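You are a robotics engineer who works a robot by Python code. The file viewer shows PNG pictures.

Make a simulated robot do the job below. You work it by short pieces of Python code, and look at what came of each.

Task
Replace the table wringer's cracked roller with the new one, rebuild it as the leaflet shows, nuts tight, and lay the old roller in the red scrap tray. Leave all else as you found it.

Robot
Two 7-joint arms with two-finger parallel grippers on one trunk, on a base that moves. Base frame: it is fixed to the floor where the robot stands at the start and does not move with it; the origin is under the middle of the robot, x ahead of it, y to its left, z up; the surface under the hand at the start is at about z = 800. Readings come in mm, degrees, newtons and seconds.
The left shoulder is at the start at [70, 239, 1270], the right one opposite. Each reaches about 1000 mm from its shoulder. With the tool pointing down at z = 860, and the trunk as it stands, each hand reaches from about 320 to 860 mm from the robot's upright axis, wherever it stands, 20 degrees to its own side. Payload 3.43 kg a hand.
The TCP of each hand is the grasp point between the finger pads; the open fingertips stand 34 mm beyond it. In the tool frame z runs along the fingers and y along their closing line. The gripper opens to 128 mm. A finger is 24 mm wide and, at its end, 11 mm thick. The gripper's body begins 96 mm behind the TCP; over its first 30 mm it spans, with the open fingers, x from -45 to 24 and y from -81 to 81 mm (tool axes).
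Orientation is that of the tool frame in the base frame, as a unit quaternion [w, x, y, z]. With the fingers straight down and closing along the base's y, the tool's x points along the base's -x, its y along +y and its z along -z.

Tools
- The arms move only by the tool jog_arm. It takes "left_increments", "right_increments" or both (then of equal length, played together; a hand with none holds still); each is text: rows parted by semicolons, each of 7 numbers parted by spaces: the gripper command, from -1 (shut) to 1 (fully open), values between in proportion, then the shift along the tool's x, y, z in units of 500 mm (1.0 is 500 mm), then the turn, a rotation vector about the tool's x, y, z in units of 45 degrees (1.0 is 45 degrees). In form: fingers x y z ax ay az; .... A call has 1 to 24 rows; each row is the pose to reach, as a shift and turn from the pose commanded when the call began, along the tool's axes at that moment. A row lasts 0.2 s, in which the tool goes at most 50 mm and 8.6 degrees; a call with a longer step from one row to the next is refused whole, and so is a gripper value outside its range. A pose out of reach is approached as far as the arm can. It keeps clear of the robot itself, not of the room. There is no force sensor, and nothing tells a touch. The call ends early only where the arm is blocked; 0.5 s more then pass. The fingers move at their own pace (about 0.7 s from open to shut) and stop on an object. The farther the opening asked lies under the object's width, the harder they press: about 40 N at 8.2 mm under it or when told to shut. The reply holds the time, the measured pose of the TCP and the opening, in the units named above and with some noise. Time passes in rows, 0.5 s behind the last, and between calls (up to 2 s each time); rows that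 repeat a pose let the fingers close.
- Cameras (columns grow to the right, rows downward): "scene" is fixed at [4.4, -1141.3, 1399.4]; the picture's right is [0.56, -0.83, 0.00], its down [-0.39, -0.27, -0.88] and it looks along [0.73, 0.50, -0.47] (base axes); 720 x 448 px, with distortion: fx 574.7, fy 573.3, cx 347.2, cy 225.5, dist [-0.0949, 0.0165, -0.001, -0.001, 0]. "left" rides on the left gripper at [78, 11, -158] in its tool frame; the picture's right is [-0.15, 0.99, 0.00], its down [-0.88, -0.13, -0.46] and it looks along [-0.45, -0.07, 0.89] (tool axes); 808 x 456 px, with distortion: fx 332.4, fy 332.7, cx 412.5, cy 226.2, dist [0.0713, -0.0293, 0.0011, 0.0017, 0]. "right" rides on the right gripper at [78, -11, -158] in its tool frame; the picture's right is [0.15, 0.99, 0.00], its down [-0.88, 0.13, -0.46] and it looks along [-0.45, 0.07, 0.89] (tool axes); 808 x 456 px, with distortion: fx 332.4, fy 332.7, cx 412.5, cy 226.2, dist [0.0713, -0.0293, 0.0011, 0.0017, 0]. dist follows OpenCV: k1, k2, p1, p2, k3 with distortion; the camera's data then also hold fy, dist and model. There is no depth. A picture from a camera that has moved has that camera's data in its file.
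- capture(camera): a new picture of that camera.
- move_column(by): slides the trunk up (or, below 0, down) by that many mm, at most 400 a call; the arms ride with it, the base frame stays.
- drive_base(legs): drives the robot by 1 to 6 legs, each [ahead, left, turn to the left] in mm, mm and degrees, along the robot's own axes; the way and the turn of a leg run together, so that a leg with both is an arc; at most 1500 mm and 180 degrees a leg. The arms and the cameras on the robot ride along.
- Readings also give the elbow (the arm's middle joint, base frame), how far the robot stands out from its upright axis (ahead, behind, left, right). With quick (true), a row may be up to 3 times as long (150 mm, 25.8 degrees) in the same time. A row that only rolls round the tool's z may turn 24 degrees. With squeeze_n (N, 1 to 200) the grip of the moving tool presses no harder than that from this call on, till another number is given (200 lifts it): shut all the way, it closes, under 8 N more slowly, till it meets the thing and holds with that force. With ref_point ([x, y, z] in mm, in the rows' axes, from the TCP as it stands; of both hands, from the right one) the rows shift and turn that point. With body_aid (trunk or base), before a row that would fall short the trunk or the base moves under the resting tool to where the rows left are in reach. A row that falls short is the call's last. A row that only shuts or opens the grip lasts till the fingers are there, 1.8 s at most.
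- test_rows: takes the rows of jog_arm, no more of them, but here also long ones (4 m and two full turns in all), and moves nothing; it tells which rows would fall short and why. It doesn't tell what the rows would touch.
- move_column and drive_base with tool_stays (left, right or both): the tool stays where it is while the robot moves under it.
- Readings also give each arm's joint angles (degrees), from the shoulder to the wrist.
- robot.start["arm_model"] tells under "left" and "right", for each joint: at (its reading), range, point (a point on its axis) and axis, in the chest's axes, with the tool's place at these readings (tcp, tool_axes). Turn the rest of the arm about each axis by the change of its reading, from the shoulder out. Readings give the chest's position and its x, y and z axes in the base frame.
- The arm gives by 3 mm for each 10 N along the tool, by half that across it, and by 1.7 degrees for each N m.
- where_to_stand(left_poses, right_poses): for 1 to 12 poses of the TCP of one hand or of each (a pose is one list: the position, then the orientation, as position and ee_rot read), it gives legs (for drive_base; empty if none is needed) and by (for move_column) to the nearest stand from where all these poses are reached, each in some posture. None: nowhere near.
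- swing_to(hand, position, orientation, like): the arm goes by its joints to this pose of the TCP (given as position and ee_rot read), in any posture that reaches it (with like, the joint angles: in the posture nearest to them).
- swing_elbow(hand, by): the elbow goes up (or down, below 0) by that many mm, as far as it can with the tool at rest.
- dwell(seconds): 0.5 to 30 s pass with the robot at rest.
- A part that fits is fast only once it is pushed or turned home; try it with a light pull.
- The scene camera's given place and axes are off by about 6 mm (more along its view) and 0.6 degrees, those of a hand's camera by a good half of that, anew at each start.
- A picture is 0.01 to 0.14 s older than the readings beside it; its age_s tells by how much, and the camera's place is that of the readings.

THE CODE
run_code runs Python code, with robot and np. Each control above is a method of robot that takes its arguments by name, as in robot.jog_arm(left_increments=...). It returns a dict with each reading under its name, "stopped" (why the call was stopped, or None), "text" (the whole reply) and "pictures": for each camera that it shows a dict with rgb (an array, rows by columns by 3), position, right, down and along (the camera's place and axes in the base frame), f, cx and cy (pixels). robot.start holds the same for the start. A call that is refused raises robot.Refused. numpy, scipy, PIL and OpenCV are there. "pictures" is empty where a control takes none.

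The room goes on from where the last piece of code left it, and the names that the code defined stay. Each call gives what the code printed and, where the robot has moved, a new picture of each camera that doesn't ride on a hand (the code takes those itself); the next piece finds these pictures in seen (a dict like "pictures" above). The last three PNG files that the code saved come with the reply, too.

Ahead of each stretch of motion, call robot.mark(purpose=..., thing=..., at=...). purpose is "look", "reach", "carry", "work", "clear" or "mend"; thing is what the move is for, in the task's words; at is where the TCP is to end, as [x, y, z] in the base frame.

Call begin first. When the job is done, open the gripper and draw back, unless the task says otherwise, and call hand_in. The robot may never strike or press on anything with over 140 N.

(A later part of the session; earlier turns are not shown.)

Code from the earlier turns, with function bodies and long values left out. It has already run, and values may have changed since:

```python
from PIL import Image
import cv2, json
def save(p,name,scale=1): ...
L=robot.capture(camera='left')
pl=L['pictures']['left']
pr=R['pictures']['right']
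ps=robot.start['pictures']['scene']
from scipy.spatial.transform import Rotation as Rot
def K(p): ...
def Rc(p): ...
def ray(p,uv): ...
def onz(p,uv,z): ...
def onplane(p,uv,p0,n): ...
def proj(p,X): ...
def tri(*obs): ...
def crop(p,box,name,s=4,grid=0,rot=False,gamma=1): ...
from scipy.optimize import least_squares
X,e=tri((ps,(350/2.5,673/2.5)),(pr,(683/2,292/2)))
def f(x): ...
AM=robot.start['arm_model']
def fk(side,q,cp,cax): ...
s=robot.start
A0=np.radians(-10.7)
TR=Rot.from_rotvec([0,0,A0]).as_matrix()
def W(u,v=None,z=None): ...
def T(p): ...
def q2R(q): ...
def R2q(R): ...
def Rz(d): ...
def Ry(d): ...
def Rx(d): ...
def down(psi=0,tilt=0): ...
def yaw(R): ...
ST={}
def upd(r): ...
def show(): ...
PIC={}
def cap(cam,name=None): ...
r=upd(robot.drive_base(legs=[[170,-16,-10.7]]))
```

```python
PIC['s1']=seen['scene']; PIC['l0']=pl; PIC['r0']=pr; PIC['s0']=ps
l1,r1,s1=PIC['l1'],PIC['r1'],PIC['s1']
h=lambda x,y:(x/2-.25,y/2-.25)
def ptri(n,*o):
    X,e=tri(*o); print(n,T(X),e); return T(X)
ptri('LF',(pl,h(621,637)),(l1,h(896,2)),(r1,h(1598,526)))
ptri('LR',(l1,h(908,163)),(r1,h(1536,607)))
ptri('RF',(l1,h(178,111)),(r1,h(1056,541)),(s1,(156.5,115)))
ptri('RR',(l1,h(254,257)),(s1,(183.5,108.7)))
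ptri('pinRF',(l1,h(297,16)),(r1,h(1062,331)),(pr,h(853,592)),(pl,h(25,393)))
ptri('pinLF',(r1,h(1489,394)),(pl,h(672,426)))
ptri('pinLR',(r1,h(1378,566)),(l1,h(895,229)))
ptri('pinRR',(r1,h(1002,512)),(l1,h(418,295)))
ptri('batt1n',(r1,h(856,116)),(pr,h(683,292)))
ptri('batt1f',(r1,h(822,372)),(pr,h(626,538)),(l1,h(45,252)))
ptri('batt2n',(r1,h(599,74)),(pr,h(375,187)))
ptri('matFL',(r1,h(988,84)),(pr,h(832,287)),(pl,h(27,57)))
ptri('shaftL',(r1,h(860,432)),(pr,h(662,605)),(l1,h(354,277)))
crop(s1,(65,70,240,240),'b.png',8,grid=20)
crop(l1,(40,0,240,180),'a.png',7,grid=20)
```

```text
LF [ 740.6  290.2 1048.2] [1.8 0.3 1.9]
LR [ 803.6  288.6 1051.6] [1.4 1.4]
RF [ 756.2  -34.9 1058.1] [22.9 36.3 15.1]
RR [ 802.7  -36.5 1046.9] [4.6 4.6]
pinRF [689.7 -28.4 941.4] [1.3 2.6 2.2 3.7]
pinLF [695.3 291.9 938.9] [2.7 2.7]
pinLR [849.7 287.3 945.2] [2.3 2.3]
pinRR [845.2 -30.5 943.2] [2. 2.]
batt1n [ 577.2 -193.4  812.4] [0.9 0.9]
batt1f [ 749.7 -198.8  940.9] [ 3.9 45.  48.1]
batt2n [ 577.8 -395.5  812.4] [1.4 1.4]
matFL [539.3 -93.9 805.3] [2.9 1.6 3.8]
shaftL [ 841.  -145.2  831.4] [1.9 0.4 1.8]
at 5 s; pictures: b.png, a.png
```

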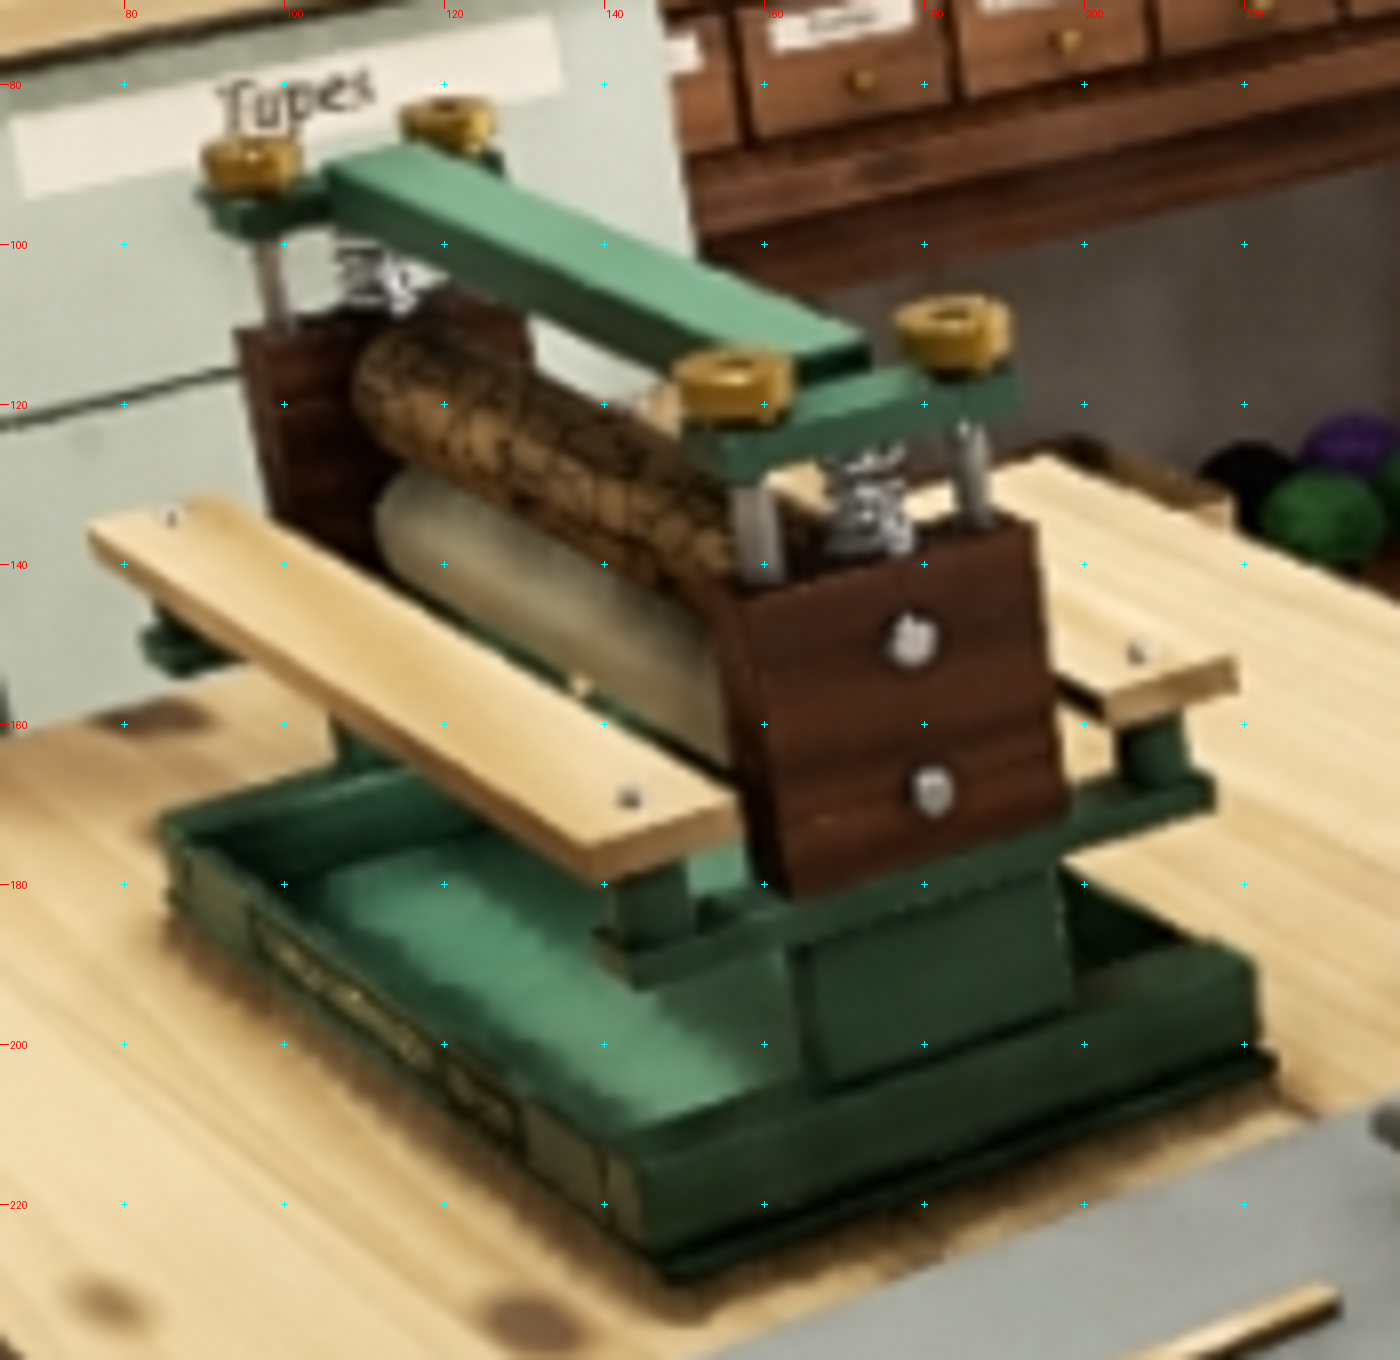

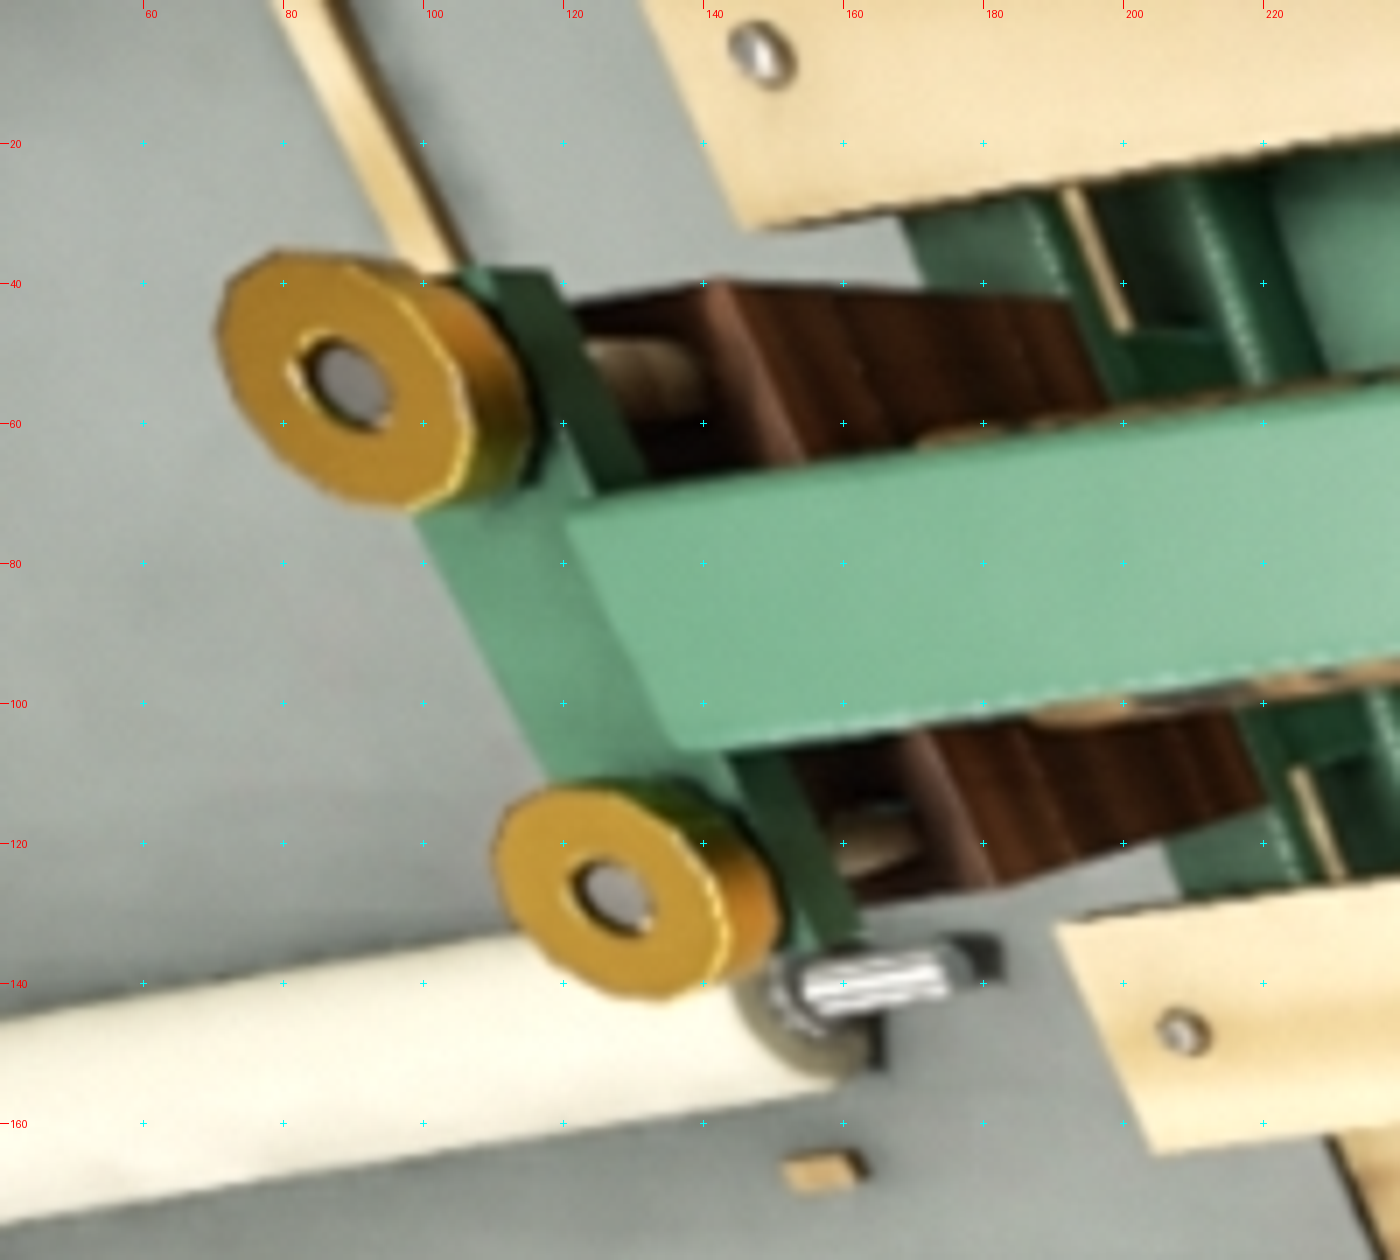

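```python
from scipy.spatial.transform import Slerp
for i in range(4):
    p=cap('left'); print(np.round(p['position'],2).tolist(),p['along'].tolist(),p['age_s'])
CMD={}; GR={'left':128.,'right':128.}; LOG=[]
def meas(s): return np.array(ST[s+'_position'],float),q2R(ST[s+'_ee_rot'])
def sync(*ss):
    for s in ss or ('left','right'): CMD[s]=meas(s)
sync()
def wp(p=None,R=None,g=None,v=45,b=0,w=8.0):
    # waypoint in table axes; v: mm a row on the way to it; b: blend radius at it
    return dict(p=None if p is None else W(np.array(p,float)),R=R,g=g,v=v,b=b,w=w)
def dense(s,wps):
    P=[CMD[s][0]];Rs=[CMD[s][1]];G=[GR[s]]
    for w in wps:
        P.append(P[-1] if w['p'] is None else w['p']);Rs.append(Rs[-1] if w['R'] is None else w['R']);G.append(G[-1] if w['g'] is None else w['g'])
    n=len(wps); sl=Slerp(np.arange(n+1),Rot.from_matrix(np.array(Rs)))
    t=np.linspace(0,n,n*200+1); P=np.array(P)
    lin=lambda t:np.stack([np.interp(t,np.arange(n+1),P[:,k]) for k in range(3)],-1)
    X=lin(t); Ls=np.linalg.norm(np.diff(P,axis=0),axis=1)
    for i in range(1,n):
        b=wps[i-1]['b']
        if b>0 and Ls[i-1]>1e-6 and Ls[i]>1e-6:
            a0=min(b/Ls[i-1],.5);a1=min(b/Ls[i],.5)
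            m=(t>=i-a0)&(t<=i+a1); tt=t[m]
            u=np.where(tt<i,.5*(tt-(i-a0))/a0,.5+.5*(tt-i)/a1)[:,None]
            X[m]=(1-u)**2*lin(i-a0)+2*u*(1-u)*P[i]+u**2*lin(i+a1)
    RR=sl(t); g=np.interp(t,np.arange(n+1),G)
    seg=np.minimum((t[:-1]+1e-9).astype(int),n-1)
    v=np.array([wps[k]['v'] for k in seg]);w=np.array([wps[k]['w'] for k in seg])
    c=np.maximum(np.linalg.norm(np.diff(X,axis=0),axis=1)/v,np.degrees((RR[:-1].inv()*RR[1:]).magnitude())/w)
    c=np.maximum(c,np.abs(np.diff(g))/36)+1e-9
    return np.r_[0,np.cumsum(c)],t,X,sl,g
def sample(d,N,ease=True):
    C,t,X,sl,g=d
    if ease and N>2:
        wts=np.ones(N);wts[0]=.5;wts[-1]=.5
    else: wts=np.ones(N)
    c=np.cumsum(wts)/wts.sum()*C[-1]
    tt=np.clip(np.interp(c,C,t),0,t[-1])
    return [(np.array([np.interp(x,t,X[:,k]) for k in range(3)]),sl(x).as_matrix(),float(np.interp(x,t,g))) for x in tt]
def rowtxt(s,poses):
    p0,R0=CMD[s]; out=[]
    for p,R,g in poses:
        d=R0.T@(p-p0)/500; a=np.degrees(Rot.from_matrix(R0.T@R).as_rotvec())/45
        out.append(' '.join('%.5f'%x for x in [np.clip(g/64-1,-1,1),*d,*a]))
    return '; '.join(out)
def play(poses,test=False,**kw):
    N=len(next(iter(poses.values()))); i=0
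    nch=int(np.ceil(N/24)); step=int(np.ceil(N/nch))
    if test:
        idx=np.unique(np.linspace(0,N-1,min(N,24)).round().astype(int))
        r=robot.test_rows(**{s+'_increments':rowtxt(s,[ps_[k] for k in idx]) for s,ps_ in poses.items()}); print(N,'rows:',r['text']); return r
    while i<N:
        ch={s:ps_[i:i+step] for s,ps_ in poses.items()}
        r=upd(robot.jog_arm(**{s+'_increments':rowtxt(s,c) for s,c in ch.items()},**kw)); LOG.append(r['text'])
        for s,c in ch.items(): CMD[s]=(c[-1][0],c[-1][1]); GR[s]=c[-1][2]
        if r['stopped']:
            print('STOPPED',r['text']); raise RuntimeError('stopped')
        i+=step
    return r
def plan(left=None,right=None,hold=0):
    D={s:dense(s,w) for s,w in(('left',left),('right',right)) if w}
    c=max(d[0][-1] for d in D.values()); N=max(1,int(np.ceil(c-1e-3)))
    if N>2: N+=1
    P={s:sample(d,N) for s,d in D.items()}
    for s in P: P[s]+= [P[s][-1]]*hold
    return P
def go(left=None,right=None,test=False,hold=0,**kw): return play(plan(left,right,hold),test,**kw)
def err(s):
    p,R=meas(s); return T(p-CMD[s][0]),np.round(T(np.degrees(Rot.from_matrix(R@CMD[s][1].T).as_rotvec())),2)
def campose(s,p,R):
    y=1 if s=='left' else -1
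    o=np.array([78,11*y,-158.]); M=np.array([[-.148*y,.989,0],[-.881,-.131*y,-.454],[-.449,-.067*y,.891]])
    d=dict(PIC['l0']); d['position']=W(p)+R@o; d['right'],d['down'],d['along']=(R@M.T).T; return d
Rl=down(0,32); pp=np.array([905,-235,1035.])
c=campose('right',pp,Rl); print(T(c['position']))
print(proj(c,[W(948,-10,805),W(948,-428,805),W(1098,-10,1063),W(1098,-428,1063),W(1040,-220,963)]))
go(right=[wp(pp,Rl)],test=True)
```

```text
[808.7, 106.6, 1391.4] [0.4277, -0.1516, -0.8911] 0.029
[808.7, 106.6, 1391.4] [0.4277, -0.1516, -0.8911] 0.029
[808.7, 106.6, 1391.4] [0.4277, -0.1516, -0.8911] 0.029
[808.7, 106.6, 1391.4] [0.4277, -0.1516, -0.8911] 0.029
[ 755.1 -246.  1127.7]
[[645.   81.6]
 [220.5  10.1]
 [609.1 376.8]
 [175.1 329.8]
 [415.4 233.7]]
9 rows: every row is in reach
at 5 s; pictures: scene
```

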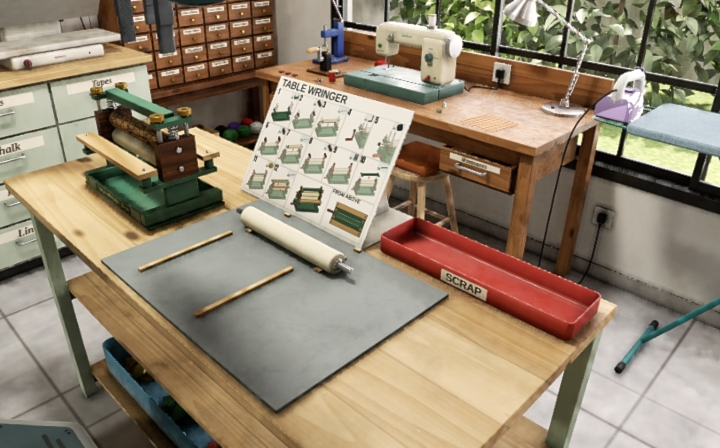

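```python
Rl=down(-7,35); pp=np.array([925,-225,1040.])
c=campose('right',pp,Rl); print(T(c['position']))
print(proj(c,[W(948,-10,805),W(948,-428,805),W(1098,-10,1063),W(1098,-428,1063),W(1040,-220,963)]))
Rl2=down(7,35);c=campose('right',pp,Rl2)
pts=proj(c,[W(948,-10,805),W(948,-428,805),W(1098,-10,1063),W(1098,-428,1063),W(1040,-220,963)]); print(pts)
if abs(pts[0,1]-pts[1,1])<50: Rl=Rl2
robot.mark(purpose='look',thing='leaflet',at=W(pp).tolist())
go(left=[wp((780,280,1175),down(-85),g=90)],right=[wp(pp,Rl)])
show(); print(err('left'),err('right'))
p=cap('right','r2'); Image.fromarray(p['rgb']).rotate(180).crop((100,100,700,456)).resize((1800,1068),Image.LANCZOS).save('r.png')
save(cap('left','l2'),'l.png',2)
```

```text
[ 769.9 -226.4 1124.3]
[[655.7  10.4]
 [186.3  -3. ]
 [637.6 338.6]
 [188.4 329.4]
 [415.7 209.8]]
[[657.   78.9]
 [212.4 -68.4]
 [577.6 372.3]
 [132.8 281.5]
 [402.8 209.3]]
left uvz [ 778.7  280.5 1175.4] yaw -84.7 zdir [ -0.1   0.1 -57.3] w 90.4 q [82.9, 47.9, -76.6, 103.4, 87.0, -98.9, -29.7]
right uvz [ 926.8 -225.4 1038.9] yaw -8.5 zdir [ 32.7  -0.2 -47. ] w 128.1 q [69.6, 38.8, -83.5, 95.4, -137.6, 67.2, -109.2]
t 9.1 stopped None chest [175.3, -33.6, 1393.4]
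(array([-1.3,  0.5,  0.4]), array([0.1, 0.1, 0.3])) (array([ 1.8, -0.4, -1.1]), array([-0.1,  0.2, -0.1]))
at 9 s; pictures: scene, r.png, l.png
```

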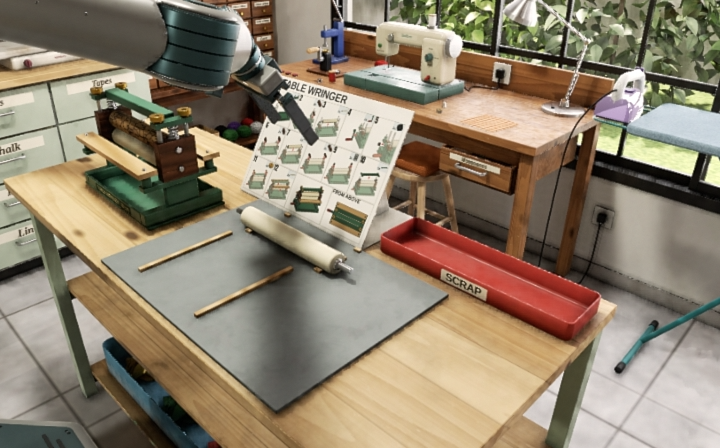

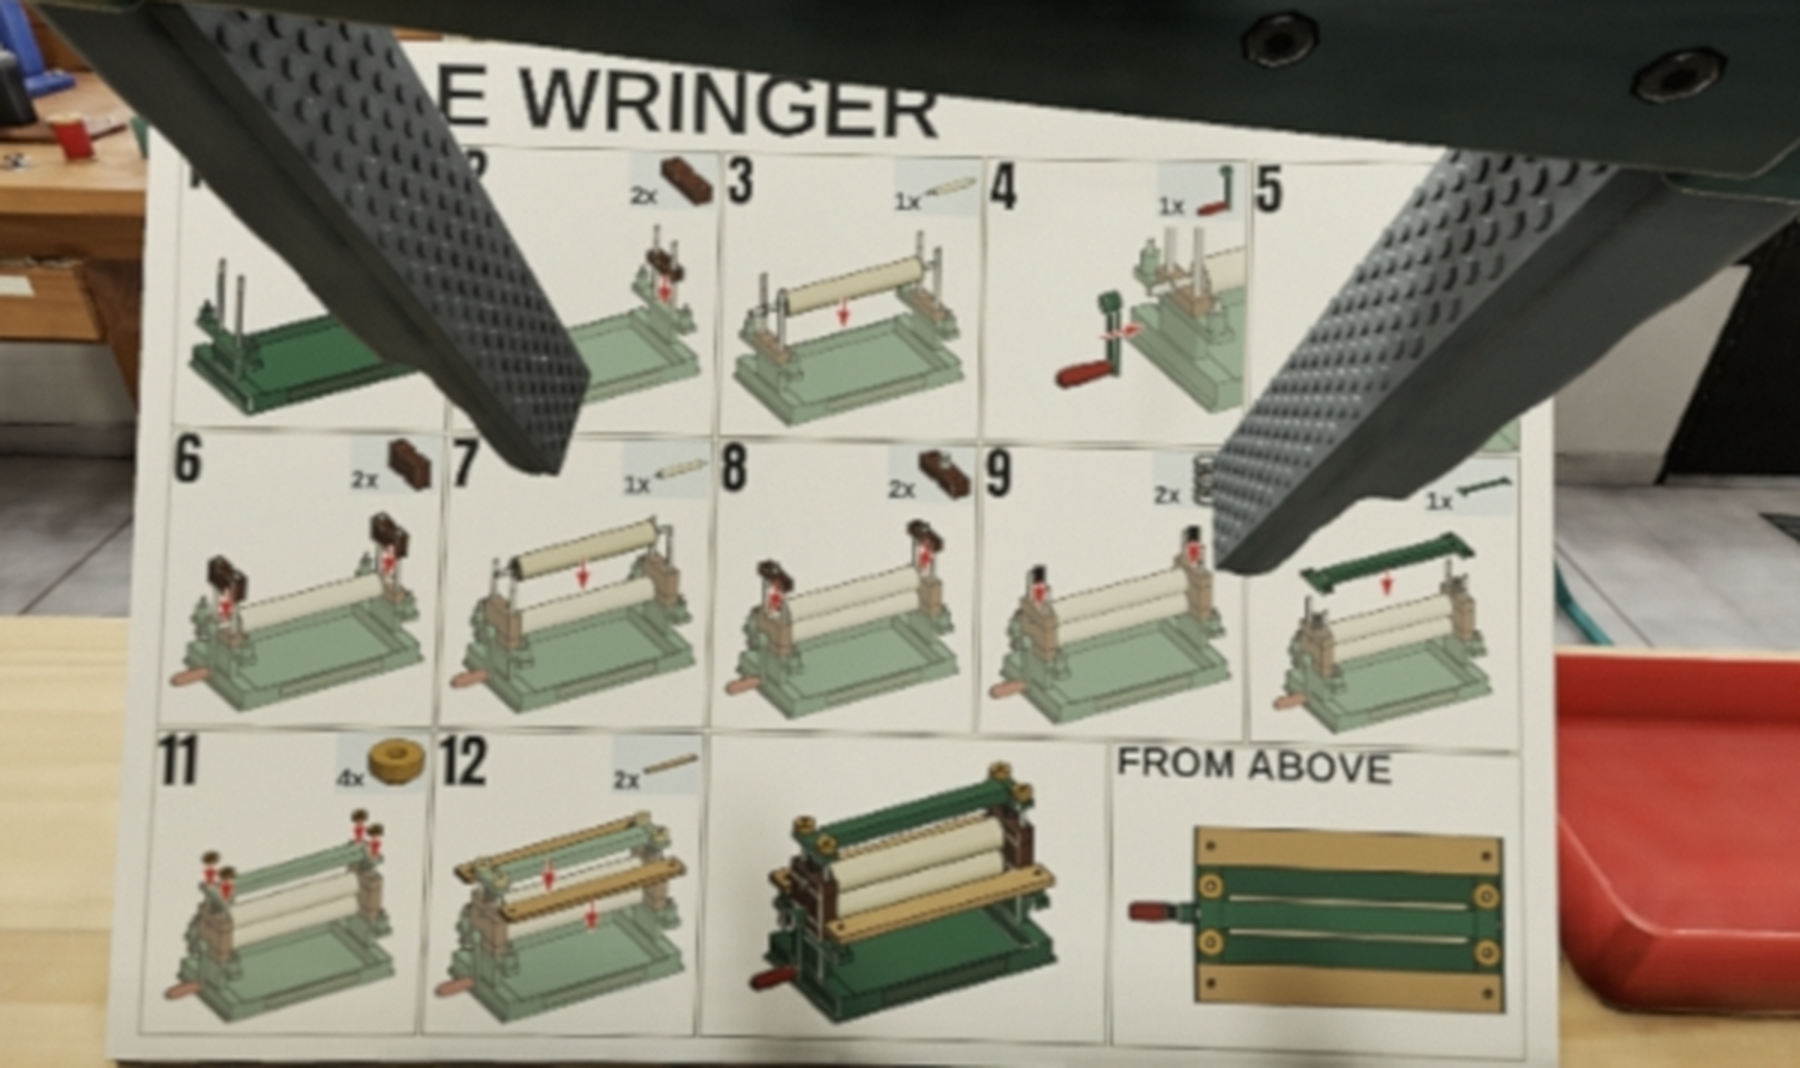

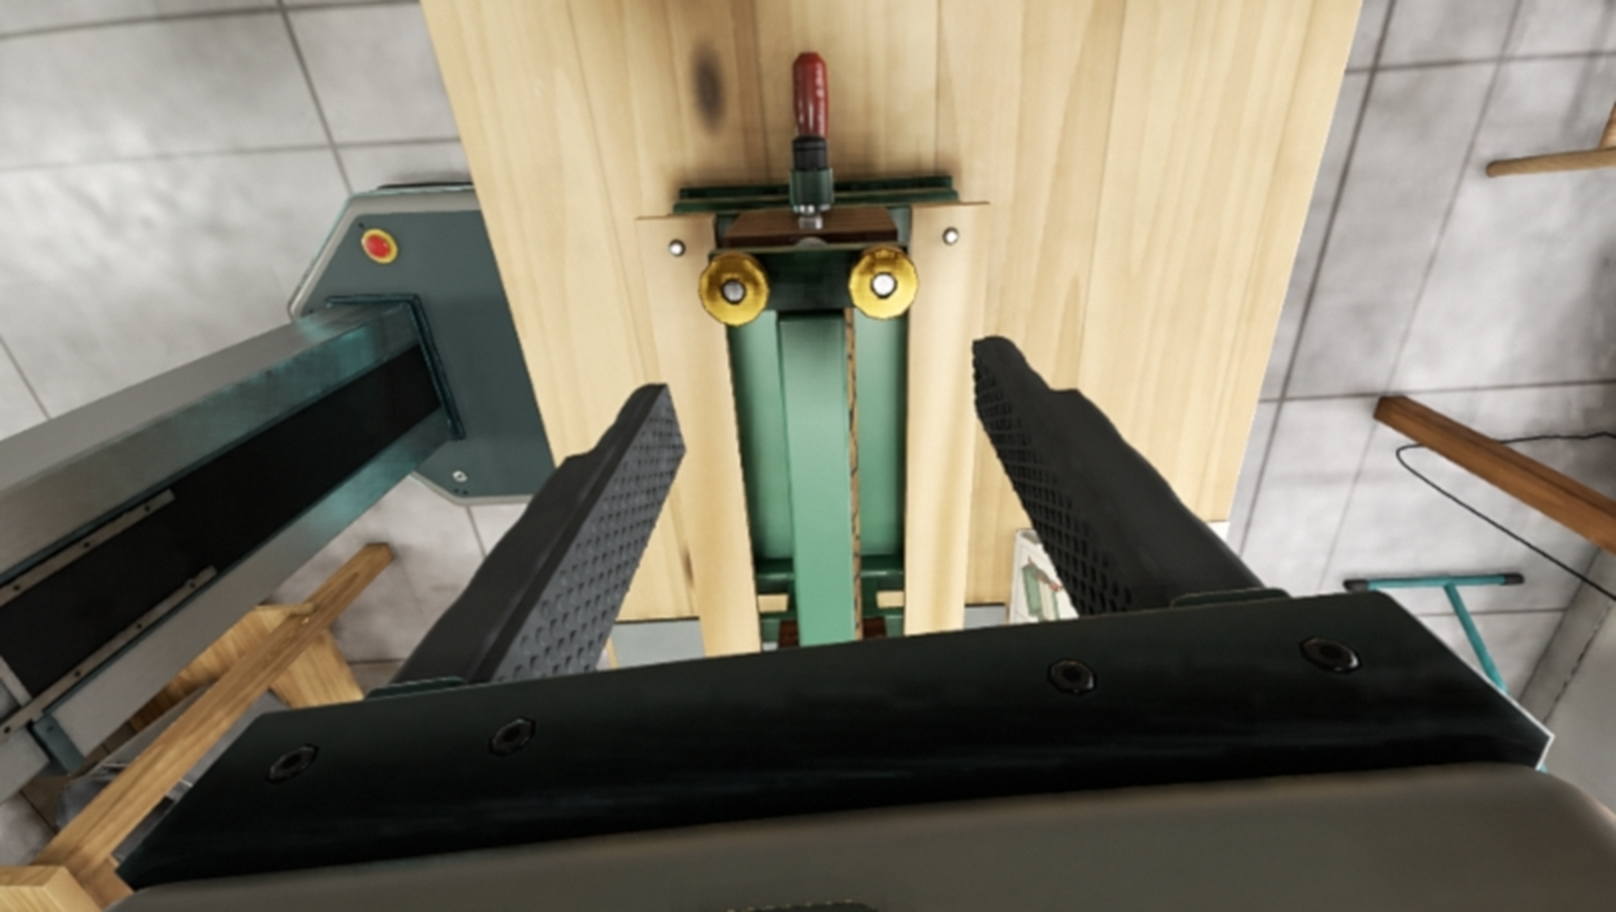

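```python
def capavg(cam,name=None,n=6):
    ps_=[cap(cam) for i in range(n)]; p=dict(ps_[-1]); p['rgb']=np.mean([q['rgb'].astype(float) for q in ps_],0).round().astype(np.uint8)
    if name: PIC[name]=p
    return p
p=capavg('right','r2'); a=np.ascontiguousarray(p['rgb'][::-1,::-1])
crop(a,(240,240,430,345),'a.png',9); crop(a,(420,240,610,350),'b.png',9); crop(a,(140,340,470,450),'c.png',5.5)
```

```text
at 9 s; pictures: a.png, b.png, c.png
```

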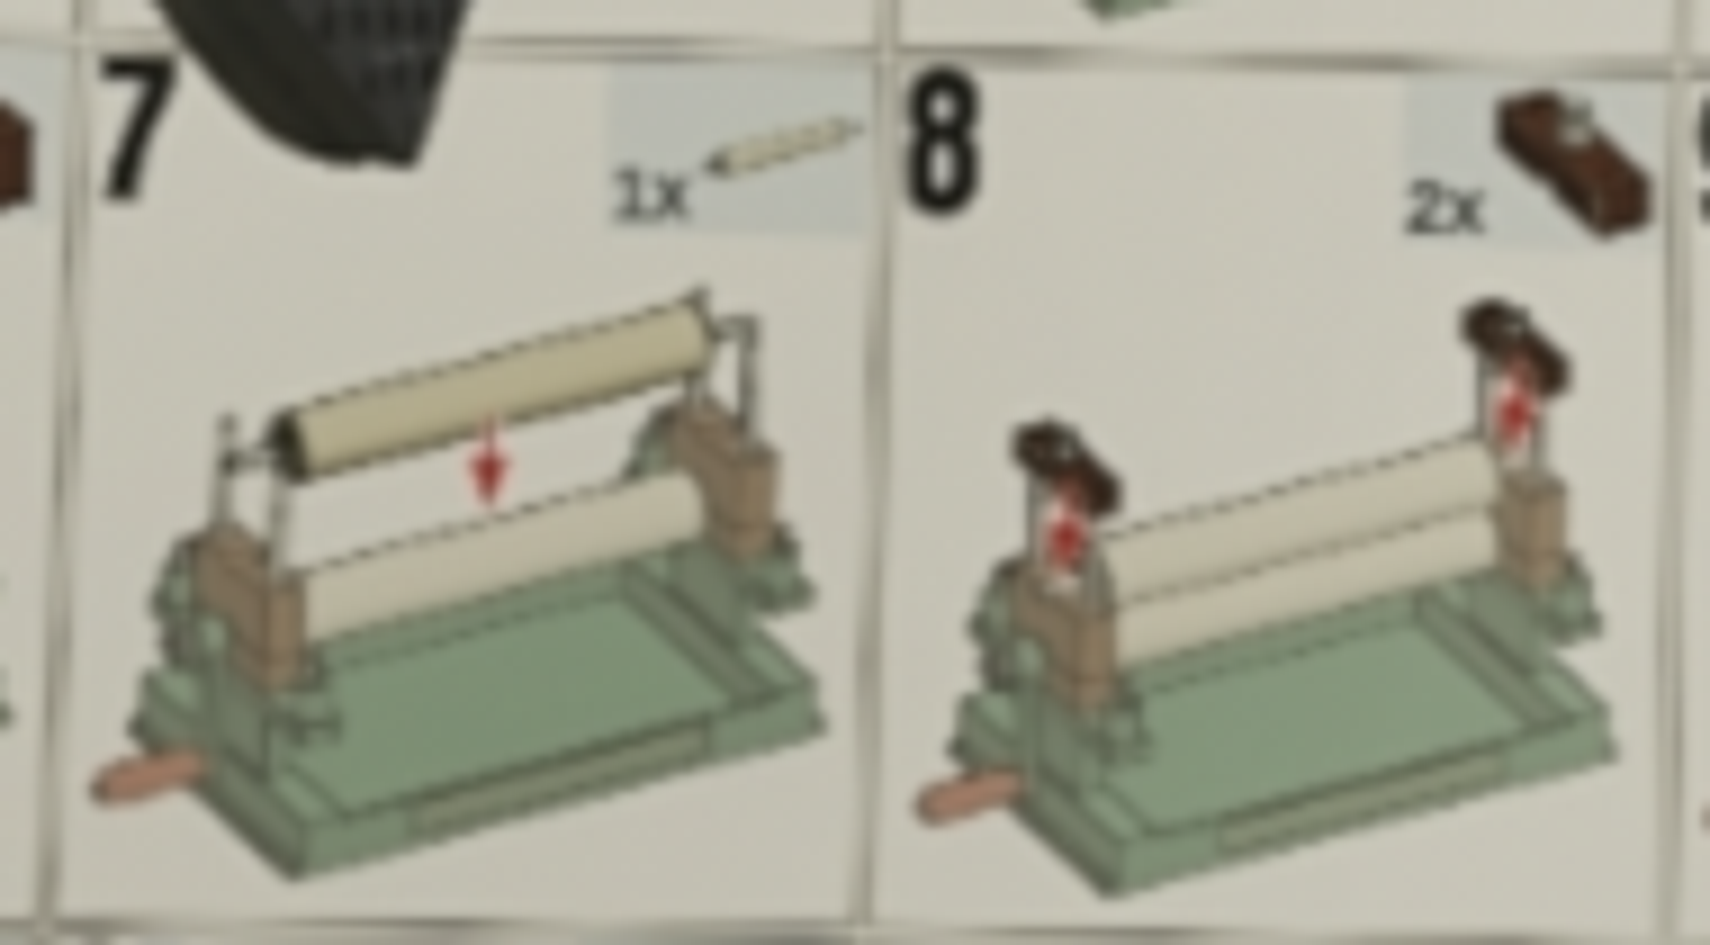

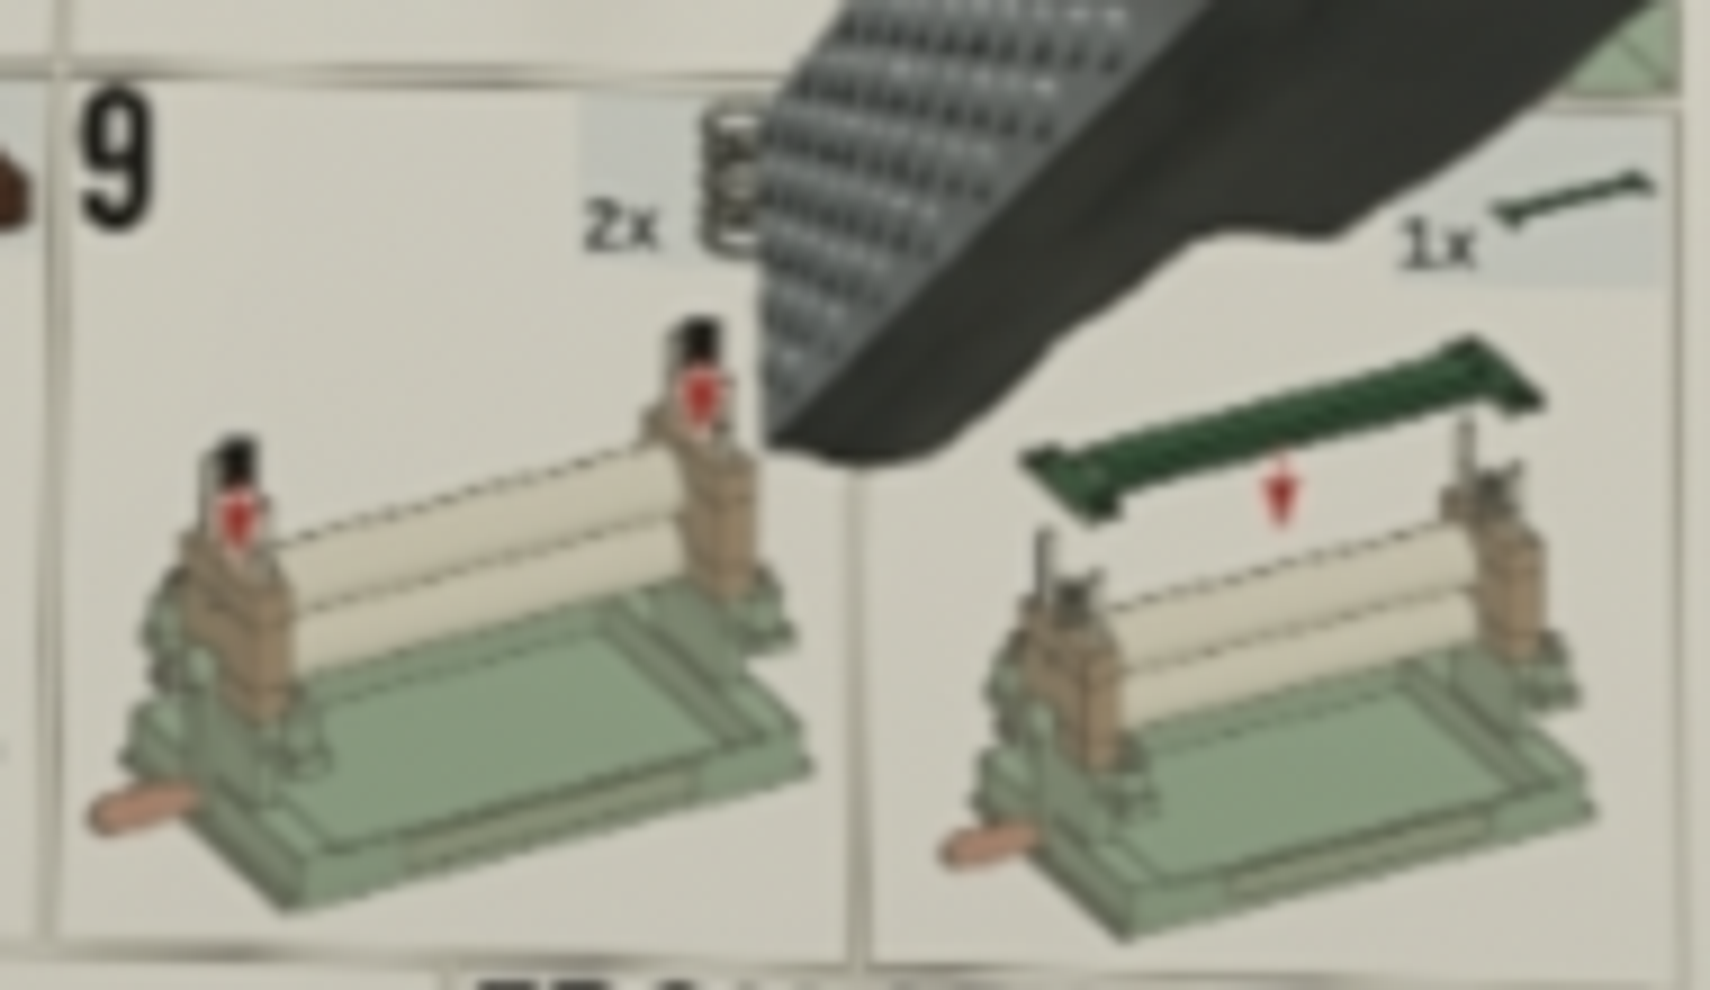

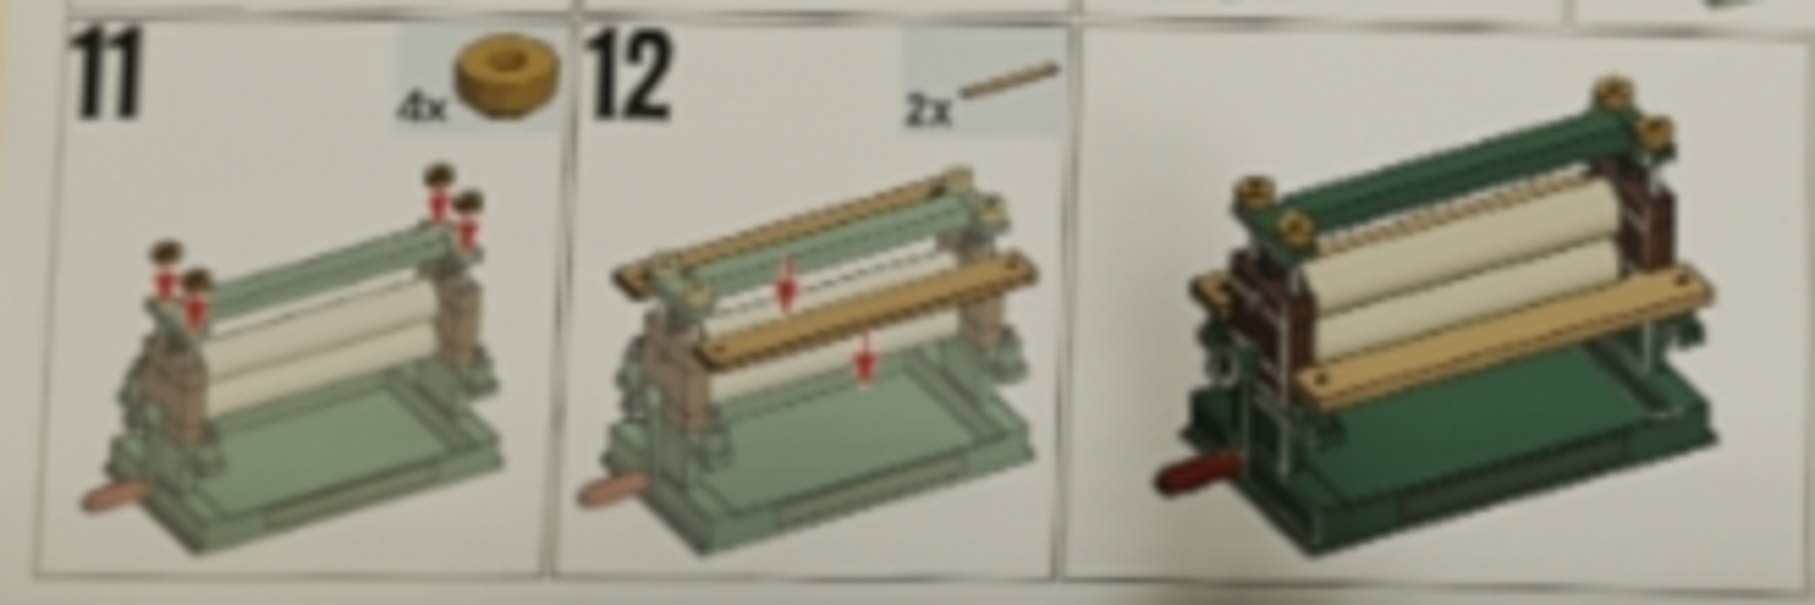

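```python
capavg('left','l2')
sync()
robot.mark(purpose='reach',thing='nuts',at=W(740,290,1076).tolist())
go(left=[wp((752,290,1130),down(-170),g=62)],right=[wp((775,-35,1170),down(-95),g=90)])
show(); print(err('left'),err('right'))
save(capavg('left','l3'),'l.png',2); save(capavg('right','r3'),'r.png',2)
```

```text
left uvz [ 753.1  290.4 1128.9] yaw -170.1 zdir [  0.    0.  -57.3] w 62.1 q [79.9, 51.3, -79.8, 108.4, 84.7, -94.1, -113.6]
right uvz [ 771.7  -34.8 1172.2] yaw -94.7 zdir [  0.1   0.2 -57.3] w 90.1 q [84.5, 19.0, -79.4, 96.5, -94.5, 99.0, -8.9]
t 13.1 stopped None chest [176.8, -31.8, 1393.2]
(array([ 1.1,  0.4, -1.1]), array([ 0. , -0. , -0.1])) (array([-3.3,  0.2,  2.2]), array([ 0.2, -0.1,  0.3]))
at 13 s; pictures: scene, l.png, r.png
```

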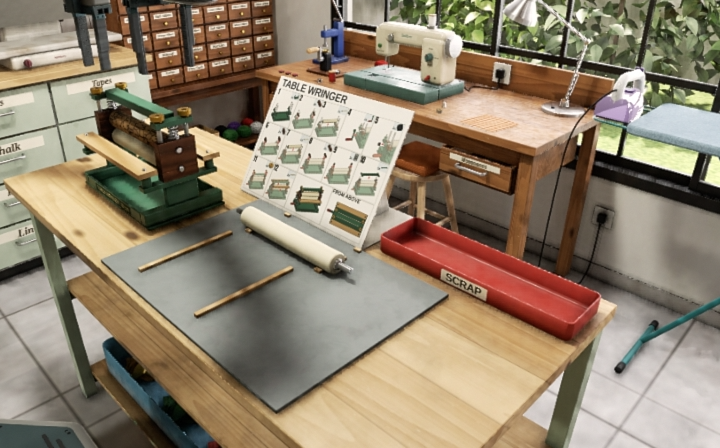

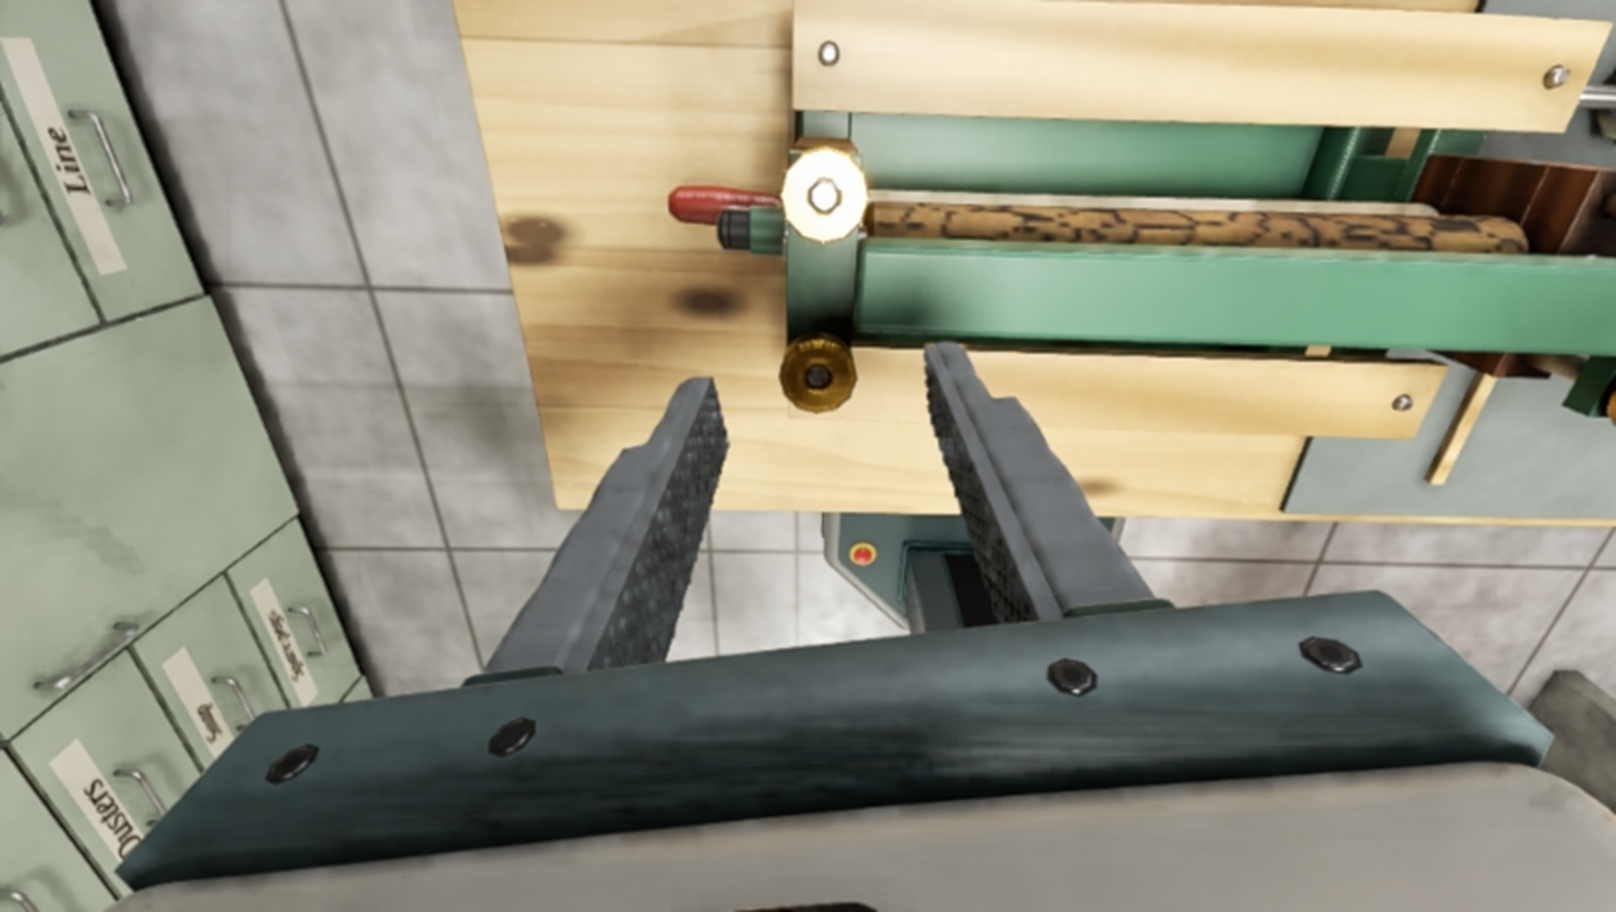

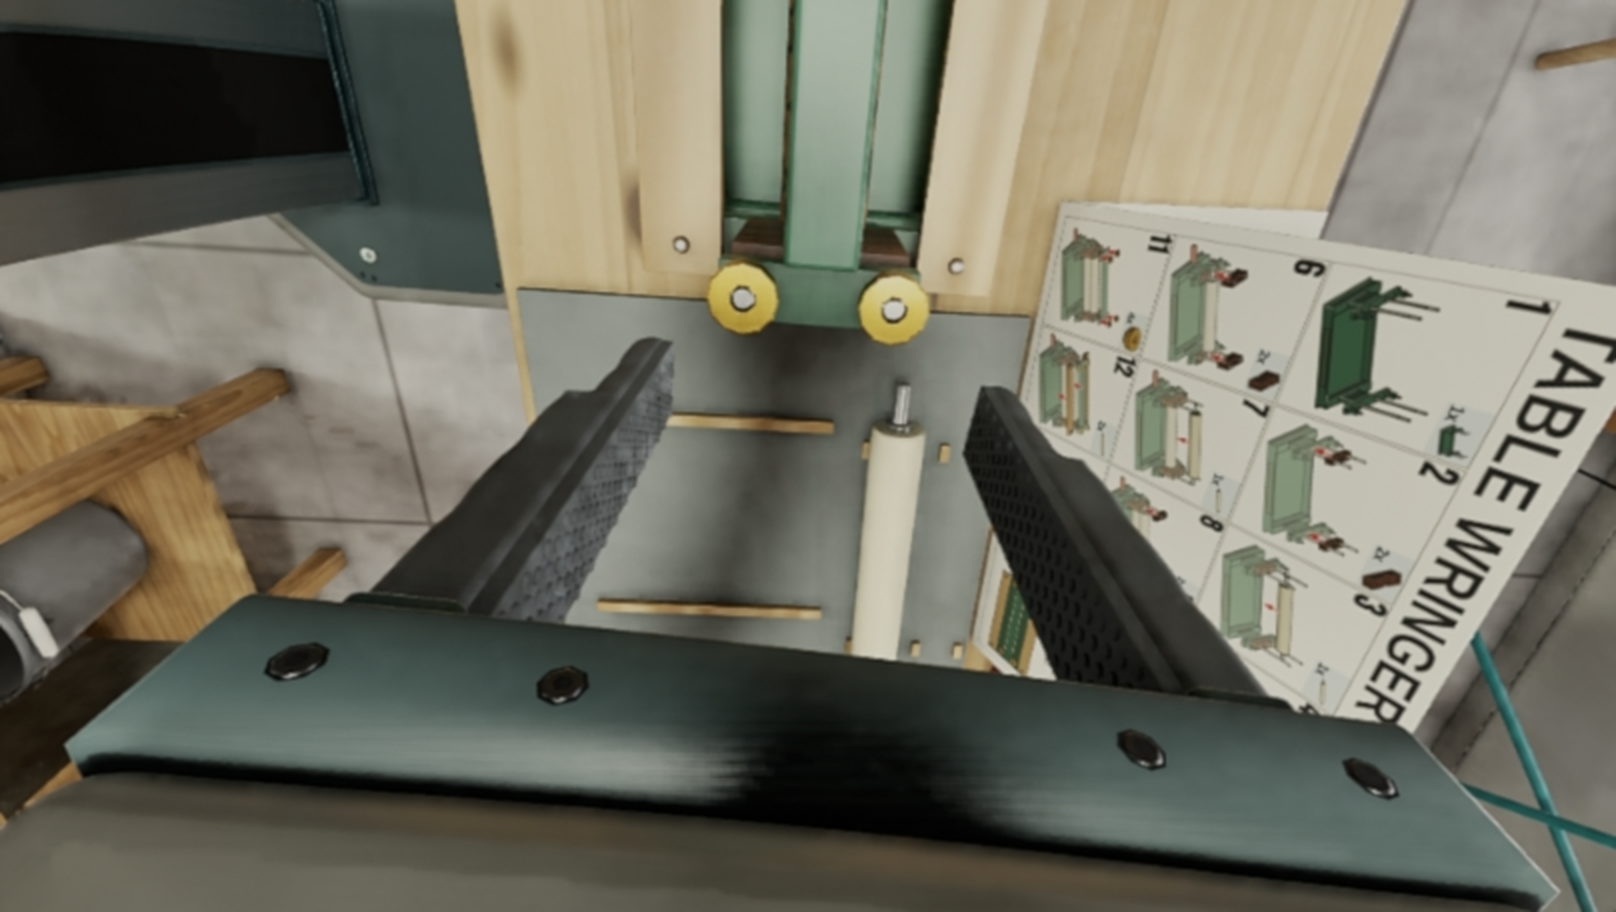

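```python
MOUNT={}
for s,p in(('left',pl),('right',pr)):
    R=q2R(robot.start[s+'_ee_rot']);t=np.array(robot.start[s+'_position'])
    MOUNT[s]=(R.T@(p['position']-t),R.T@Rc(p)); print(MOUNT[s][0],np.round(MOUNT[s][1],4).tolist())
def tcp_of(s,p):
    R=Rc(p)@MOUNT[s][1].T; return p['position']-R@MOUNT[s][0],R
def now(s): return tcp_of(s,cap(s))
def pp_(pr_):
    p,R=pr_; return '%s yaw %.2f zdir %s'%(np.round(T(p),1).tolist(),yaw(R),np.round(T(R[:,2])[:2]*57.3,2).tolist())
for s,ns in(('left',['l1','l2','l3']),('right',['r1','r2','r3'])):
    for n in ns: print(n,pp_(tcp_of(s,PIC[n])))
    print('now',pp_(now(s)),' meas',pp_(meas(s)))
```

```text
[  79.    11.3 -158.5] [[-0.1479, -0.8802, -0.451], [0.989, -0.1325, -0.0657], [-0.002, -0.4558, 0.8901]]
[  78.5  -10.5 -159.9] [[0.1472, -0.8795, -0.4526], [0.9891, 0.1306, 0.0678], [-0.0005, -0.4577, 0.8891]]
l1 [853.4, 242.9, 1232.7] yaw -0.24 zdir [-0.15, -0.13]
l2 [778.2, 278.0, 1176.7] yaw -84.80 zdir [-0.2, 0.05]
l3 [750.7, 289.5, 1130.1] yaw -170.18 zdir [-0.01, 0.06]
now [750.7, 289.5, 1130.1] yaw -170.18 zdir [-0.01, 0.06]  meas [753.1, 290.4, 1128.9] yaw -170.10 zdir [0.0, 0.0]
r1 [653.1, -207.5, 1254.2] yaw -0.34 zdir [-0.11, -0.06]
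r2 [927.6, -227.0, 1037.2] yaw -8.71 zdir [32.67, -0.12]
r3 [769.9, -35.9, 1168.8] yaw -94.80 zdir [0.02, 0.24]
now [769.9, -35.9, 1168.8] yaw -94.80 zdir [0.02, 0.24]  meas [771.7, -34.8, 1172.2] yaw -94.74 zdir [0.07, 0.25]
at 13 s; pictures: none, as the robot has not moved
```

```python
import re
print(LOG[-1])
reads={'l0':([678.6,248.8,1102.4],[-0.001,-0.001,1.0,0.0]),'r0':([481.0,-204.7,1125.7],[-0.001,0.001,1.0,0.0]),'l1':([883.4,81.2,1233.0],[-0.001,0.097,0.995,0.0]),'r1':([602.6,-324.6,1256.9],[-0.001,0.096,0.995,0.0])}
for i,t in enumerate(LOG):
    for s in('left','right'):
        reads[s[0]+str(i+2)]=(json.loads(re.search(s+r'_position: (\[.*\])',t).group(1)),json.loads(re.search(s+r'_ee_rot: (\[.*\])',t).group(1)))
for n in sorted(reads):
    R=q2R(reads[n][1]); p=PIC[n]; s='left' if n[0]=='l' else 'right'
    print(n,np.round(R.T@(p['position']-reads[n][0]),2).tolist(),np.round(np.degrees(Rot.from_matrix((R.T@Rc(p))@MOUNT[s][1].T).as_rotvec()),2).tolist(), 'world diff',T(p['position']-R@np.array([78,11 if n[0]=='l' else -11,-158])-reads[n][0]))
```

```text
clock: 13.1
left_position: [793.9, 145.5, 1128.9]
left_ee_rot: [0.0, 1.0, -0.007, 0.0]
left_grip_width: 62.1
left_joint angles: [79.9, 51.3, -79.8, 108.4, 84.7, -94.1, -113.6]
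left_elbow: [630.5, 441.0, 1346.1]
right_position: [751.8, -177.5, 1172.2]
right_ee_rot: [-0.001, 0.796, 0.606, 0.002]
right_grip_width: 90.1
right_joint angles: [84.5, 19.0, -79.4, 96.5, -94.5, 99.0, -8.9]
right_elbow: [576.5, -468.5, 1359.1]
left joints allow a turn about the tool's z of: [50.0, -290.0]
right joints allow a turn about the tool's z of: [180.0, -160.0]
trunk travel left (down, up): [-874.0, 66.0]
robot x, y, heading: [173.6, -33.9, -11.2]
stands out: [678.0, 299.0, 633.0, 417.0]
chest position: [176.8, -31.8, 1393.2]
chest axes: [[0.9814, -0.1921, -0.0045], [0.1921, 0.9814, -0.0011], [0.0046, 0.0002, 1.0]]
l0 [78.99, 11.26, -158.54] [0.0, 0.0, 0.0] world diff [-1.   0.1  0.5]
l1 [78.51, 10.46, -158.25] [0.12, 0.04, -0.2] world diff [-0.5 -0.5  0.2]
l2 [76.52, 10.99, -159.81] [0.11, -0.01, 0.07] world diff [ 0.1 -1.5  1.8]
l3 [76.48, 12.03, -159.7] [0.06, -0.0, 0.07] world diff [-1.3 -1.3  1.7]
r0 [78.5, -10.46, -159.94] [0.0, 0.0, 0.0] world diff [-0.6  0.4  1.9]
r1 [77.79, -10.74, -157.24] [0.05, -0.0, 0.02] world diff [ 0.2  0.3 -0.8]
r2 [78.41, -11.81, -158.15] [-0.03, 0.06, 0.2] world diff [-0.5 -0.7 -0.2]
r3 [77.35, -11.91, -156.57] [0.05, -0.01, 0.07] world diff [-1.  -0.6 -1.4]
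at 13 s; pictures: none, as the robot has not moved
```

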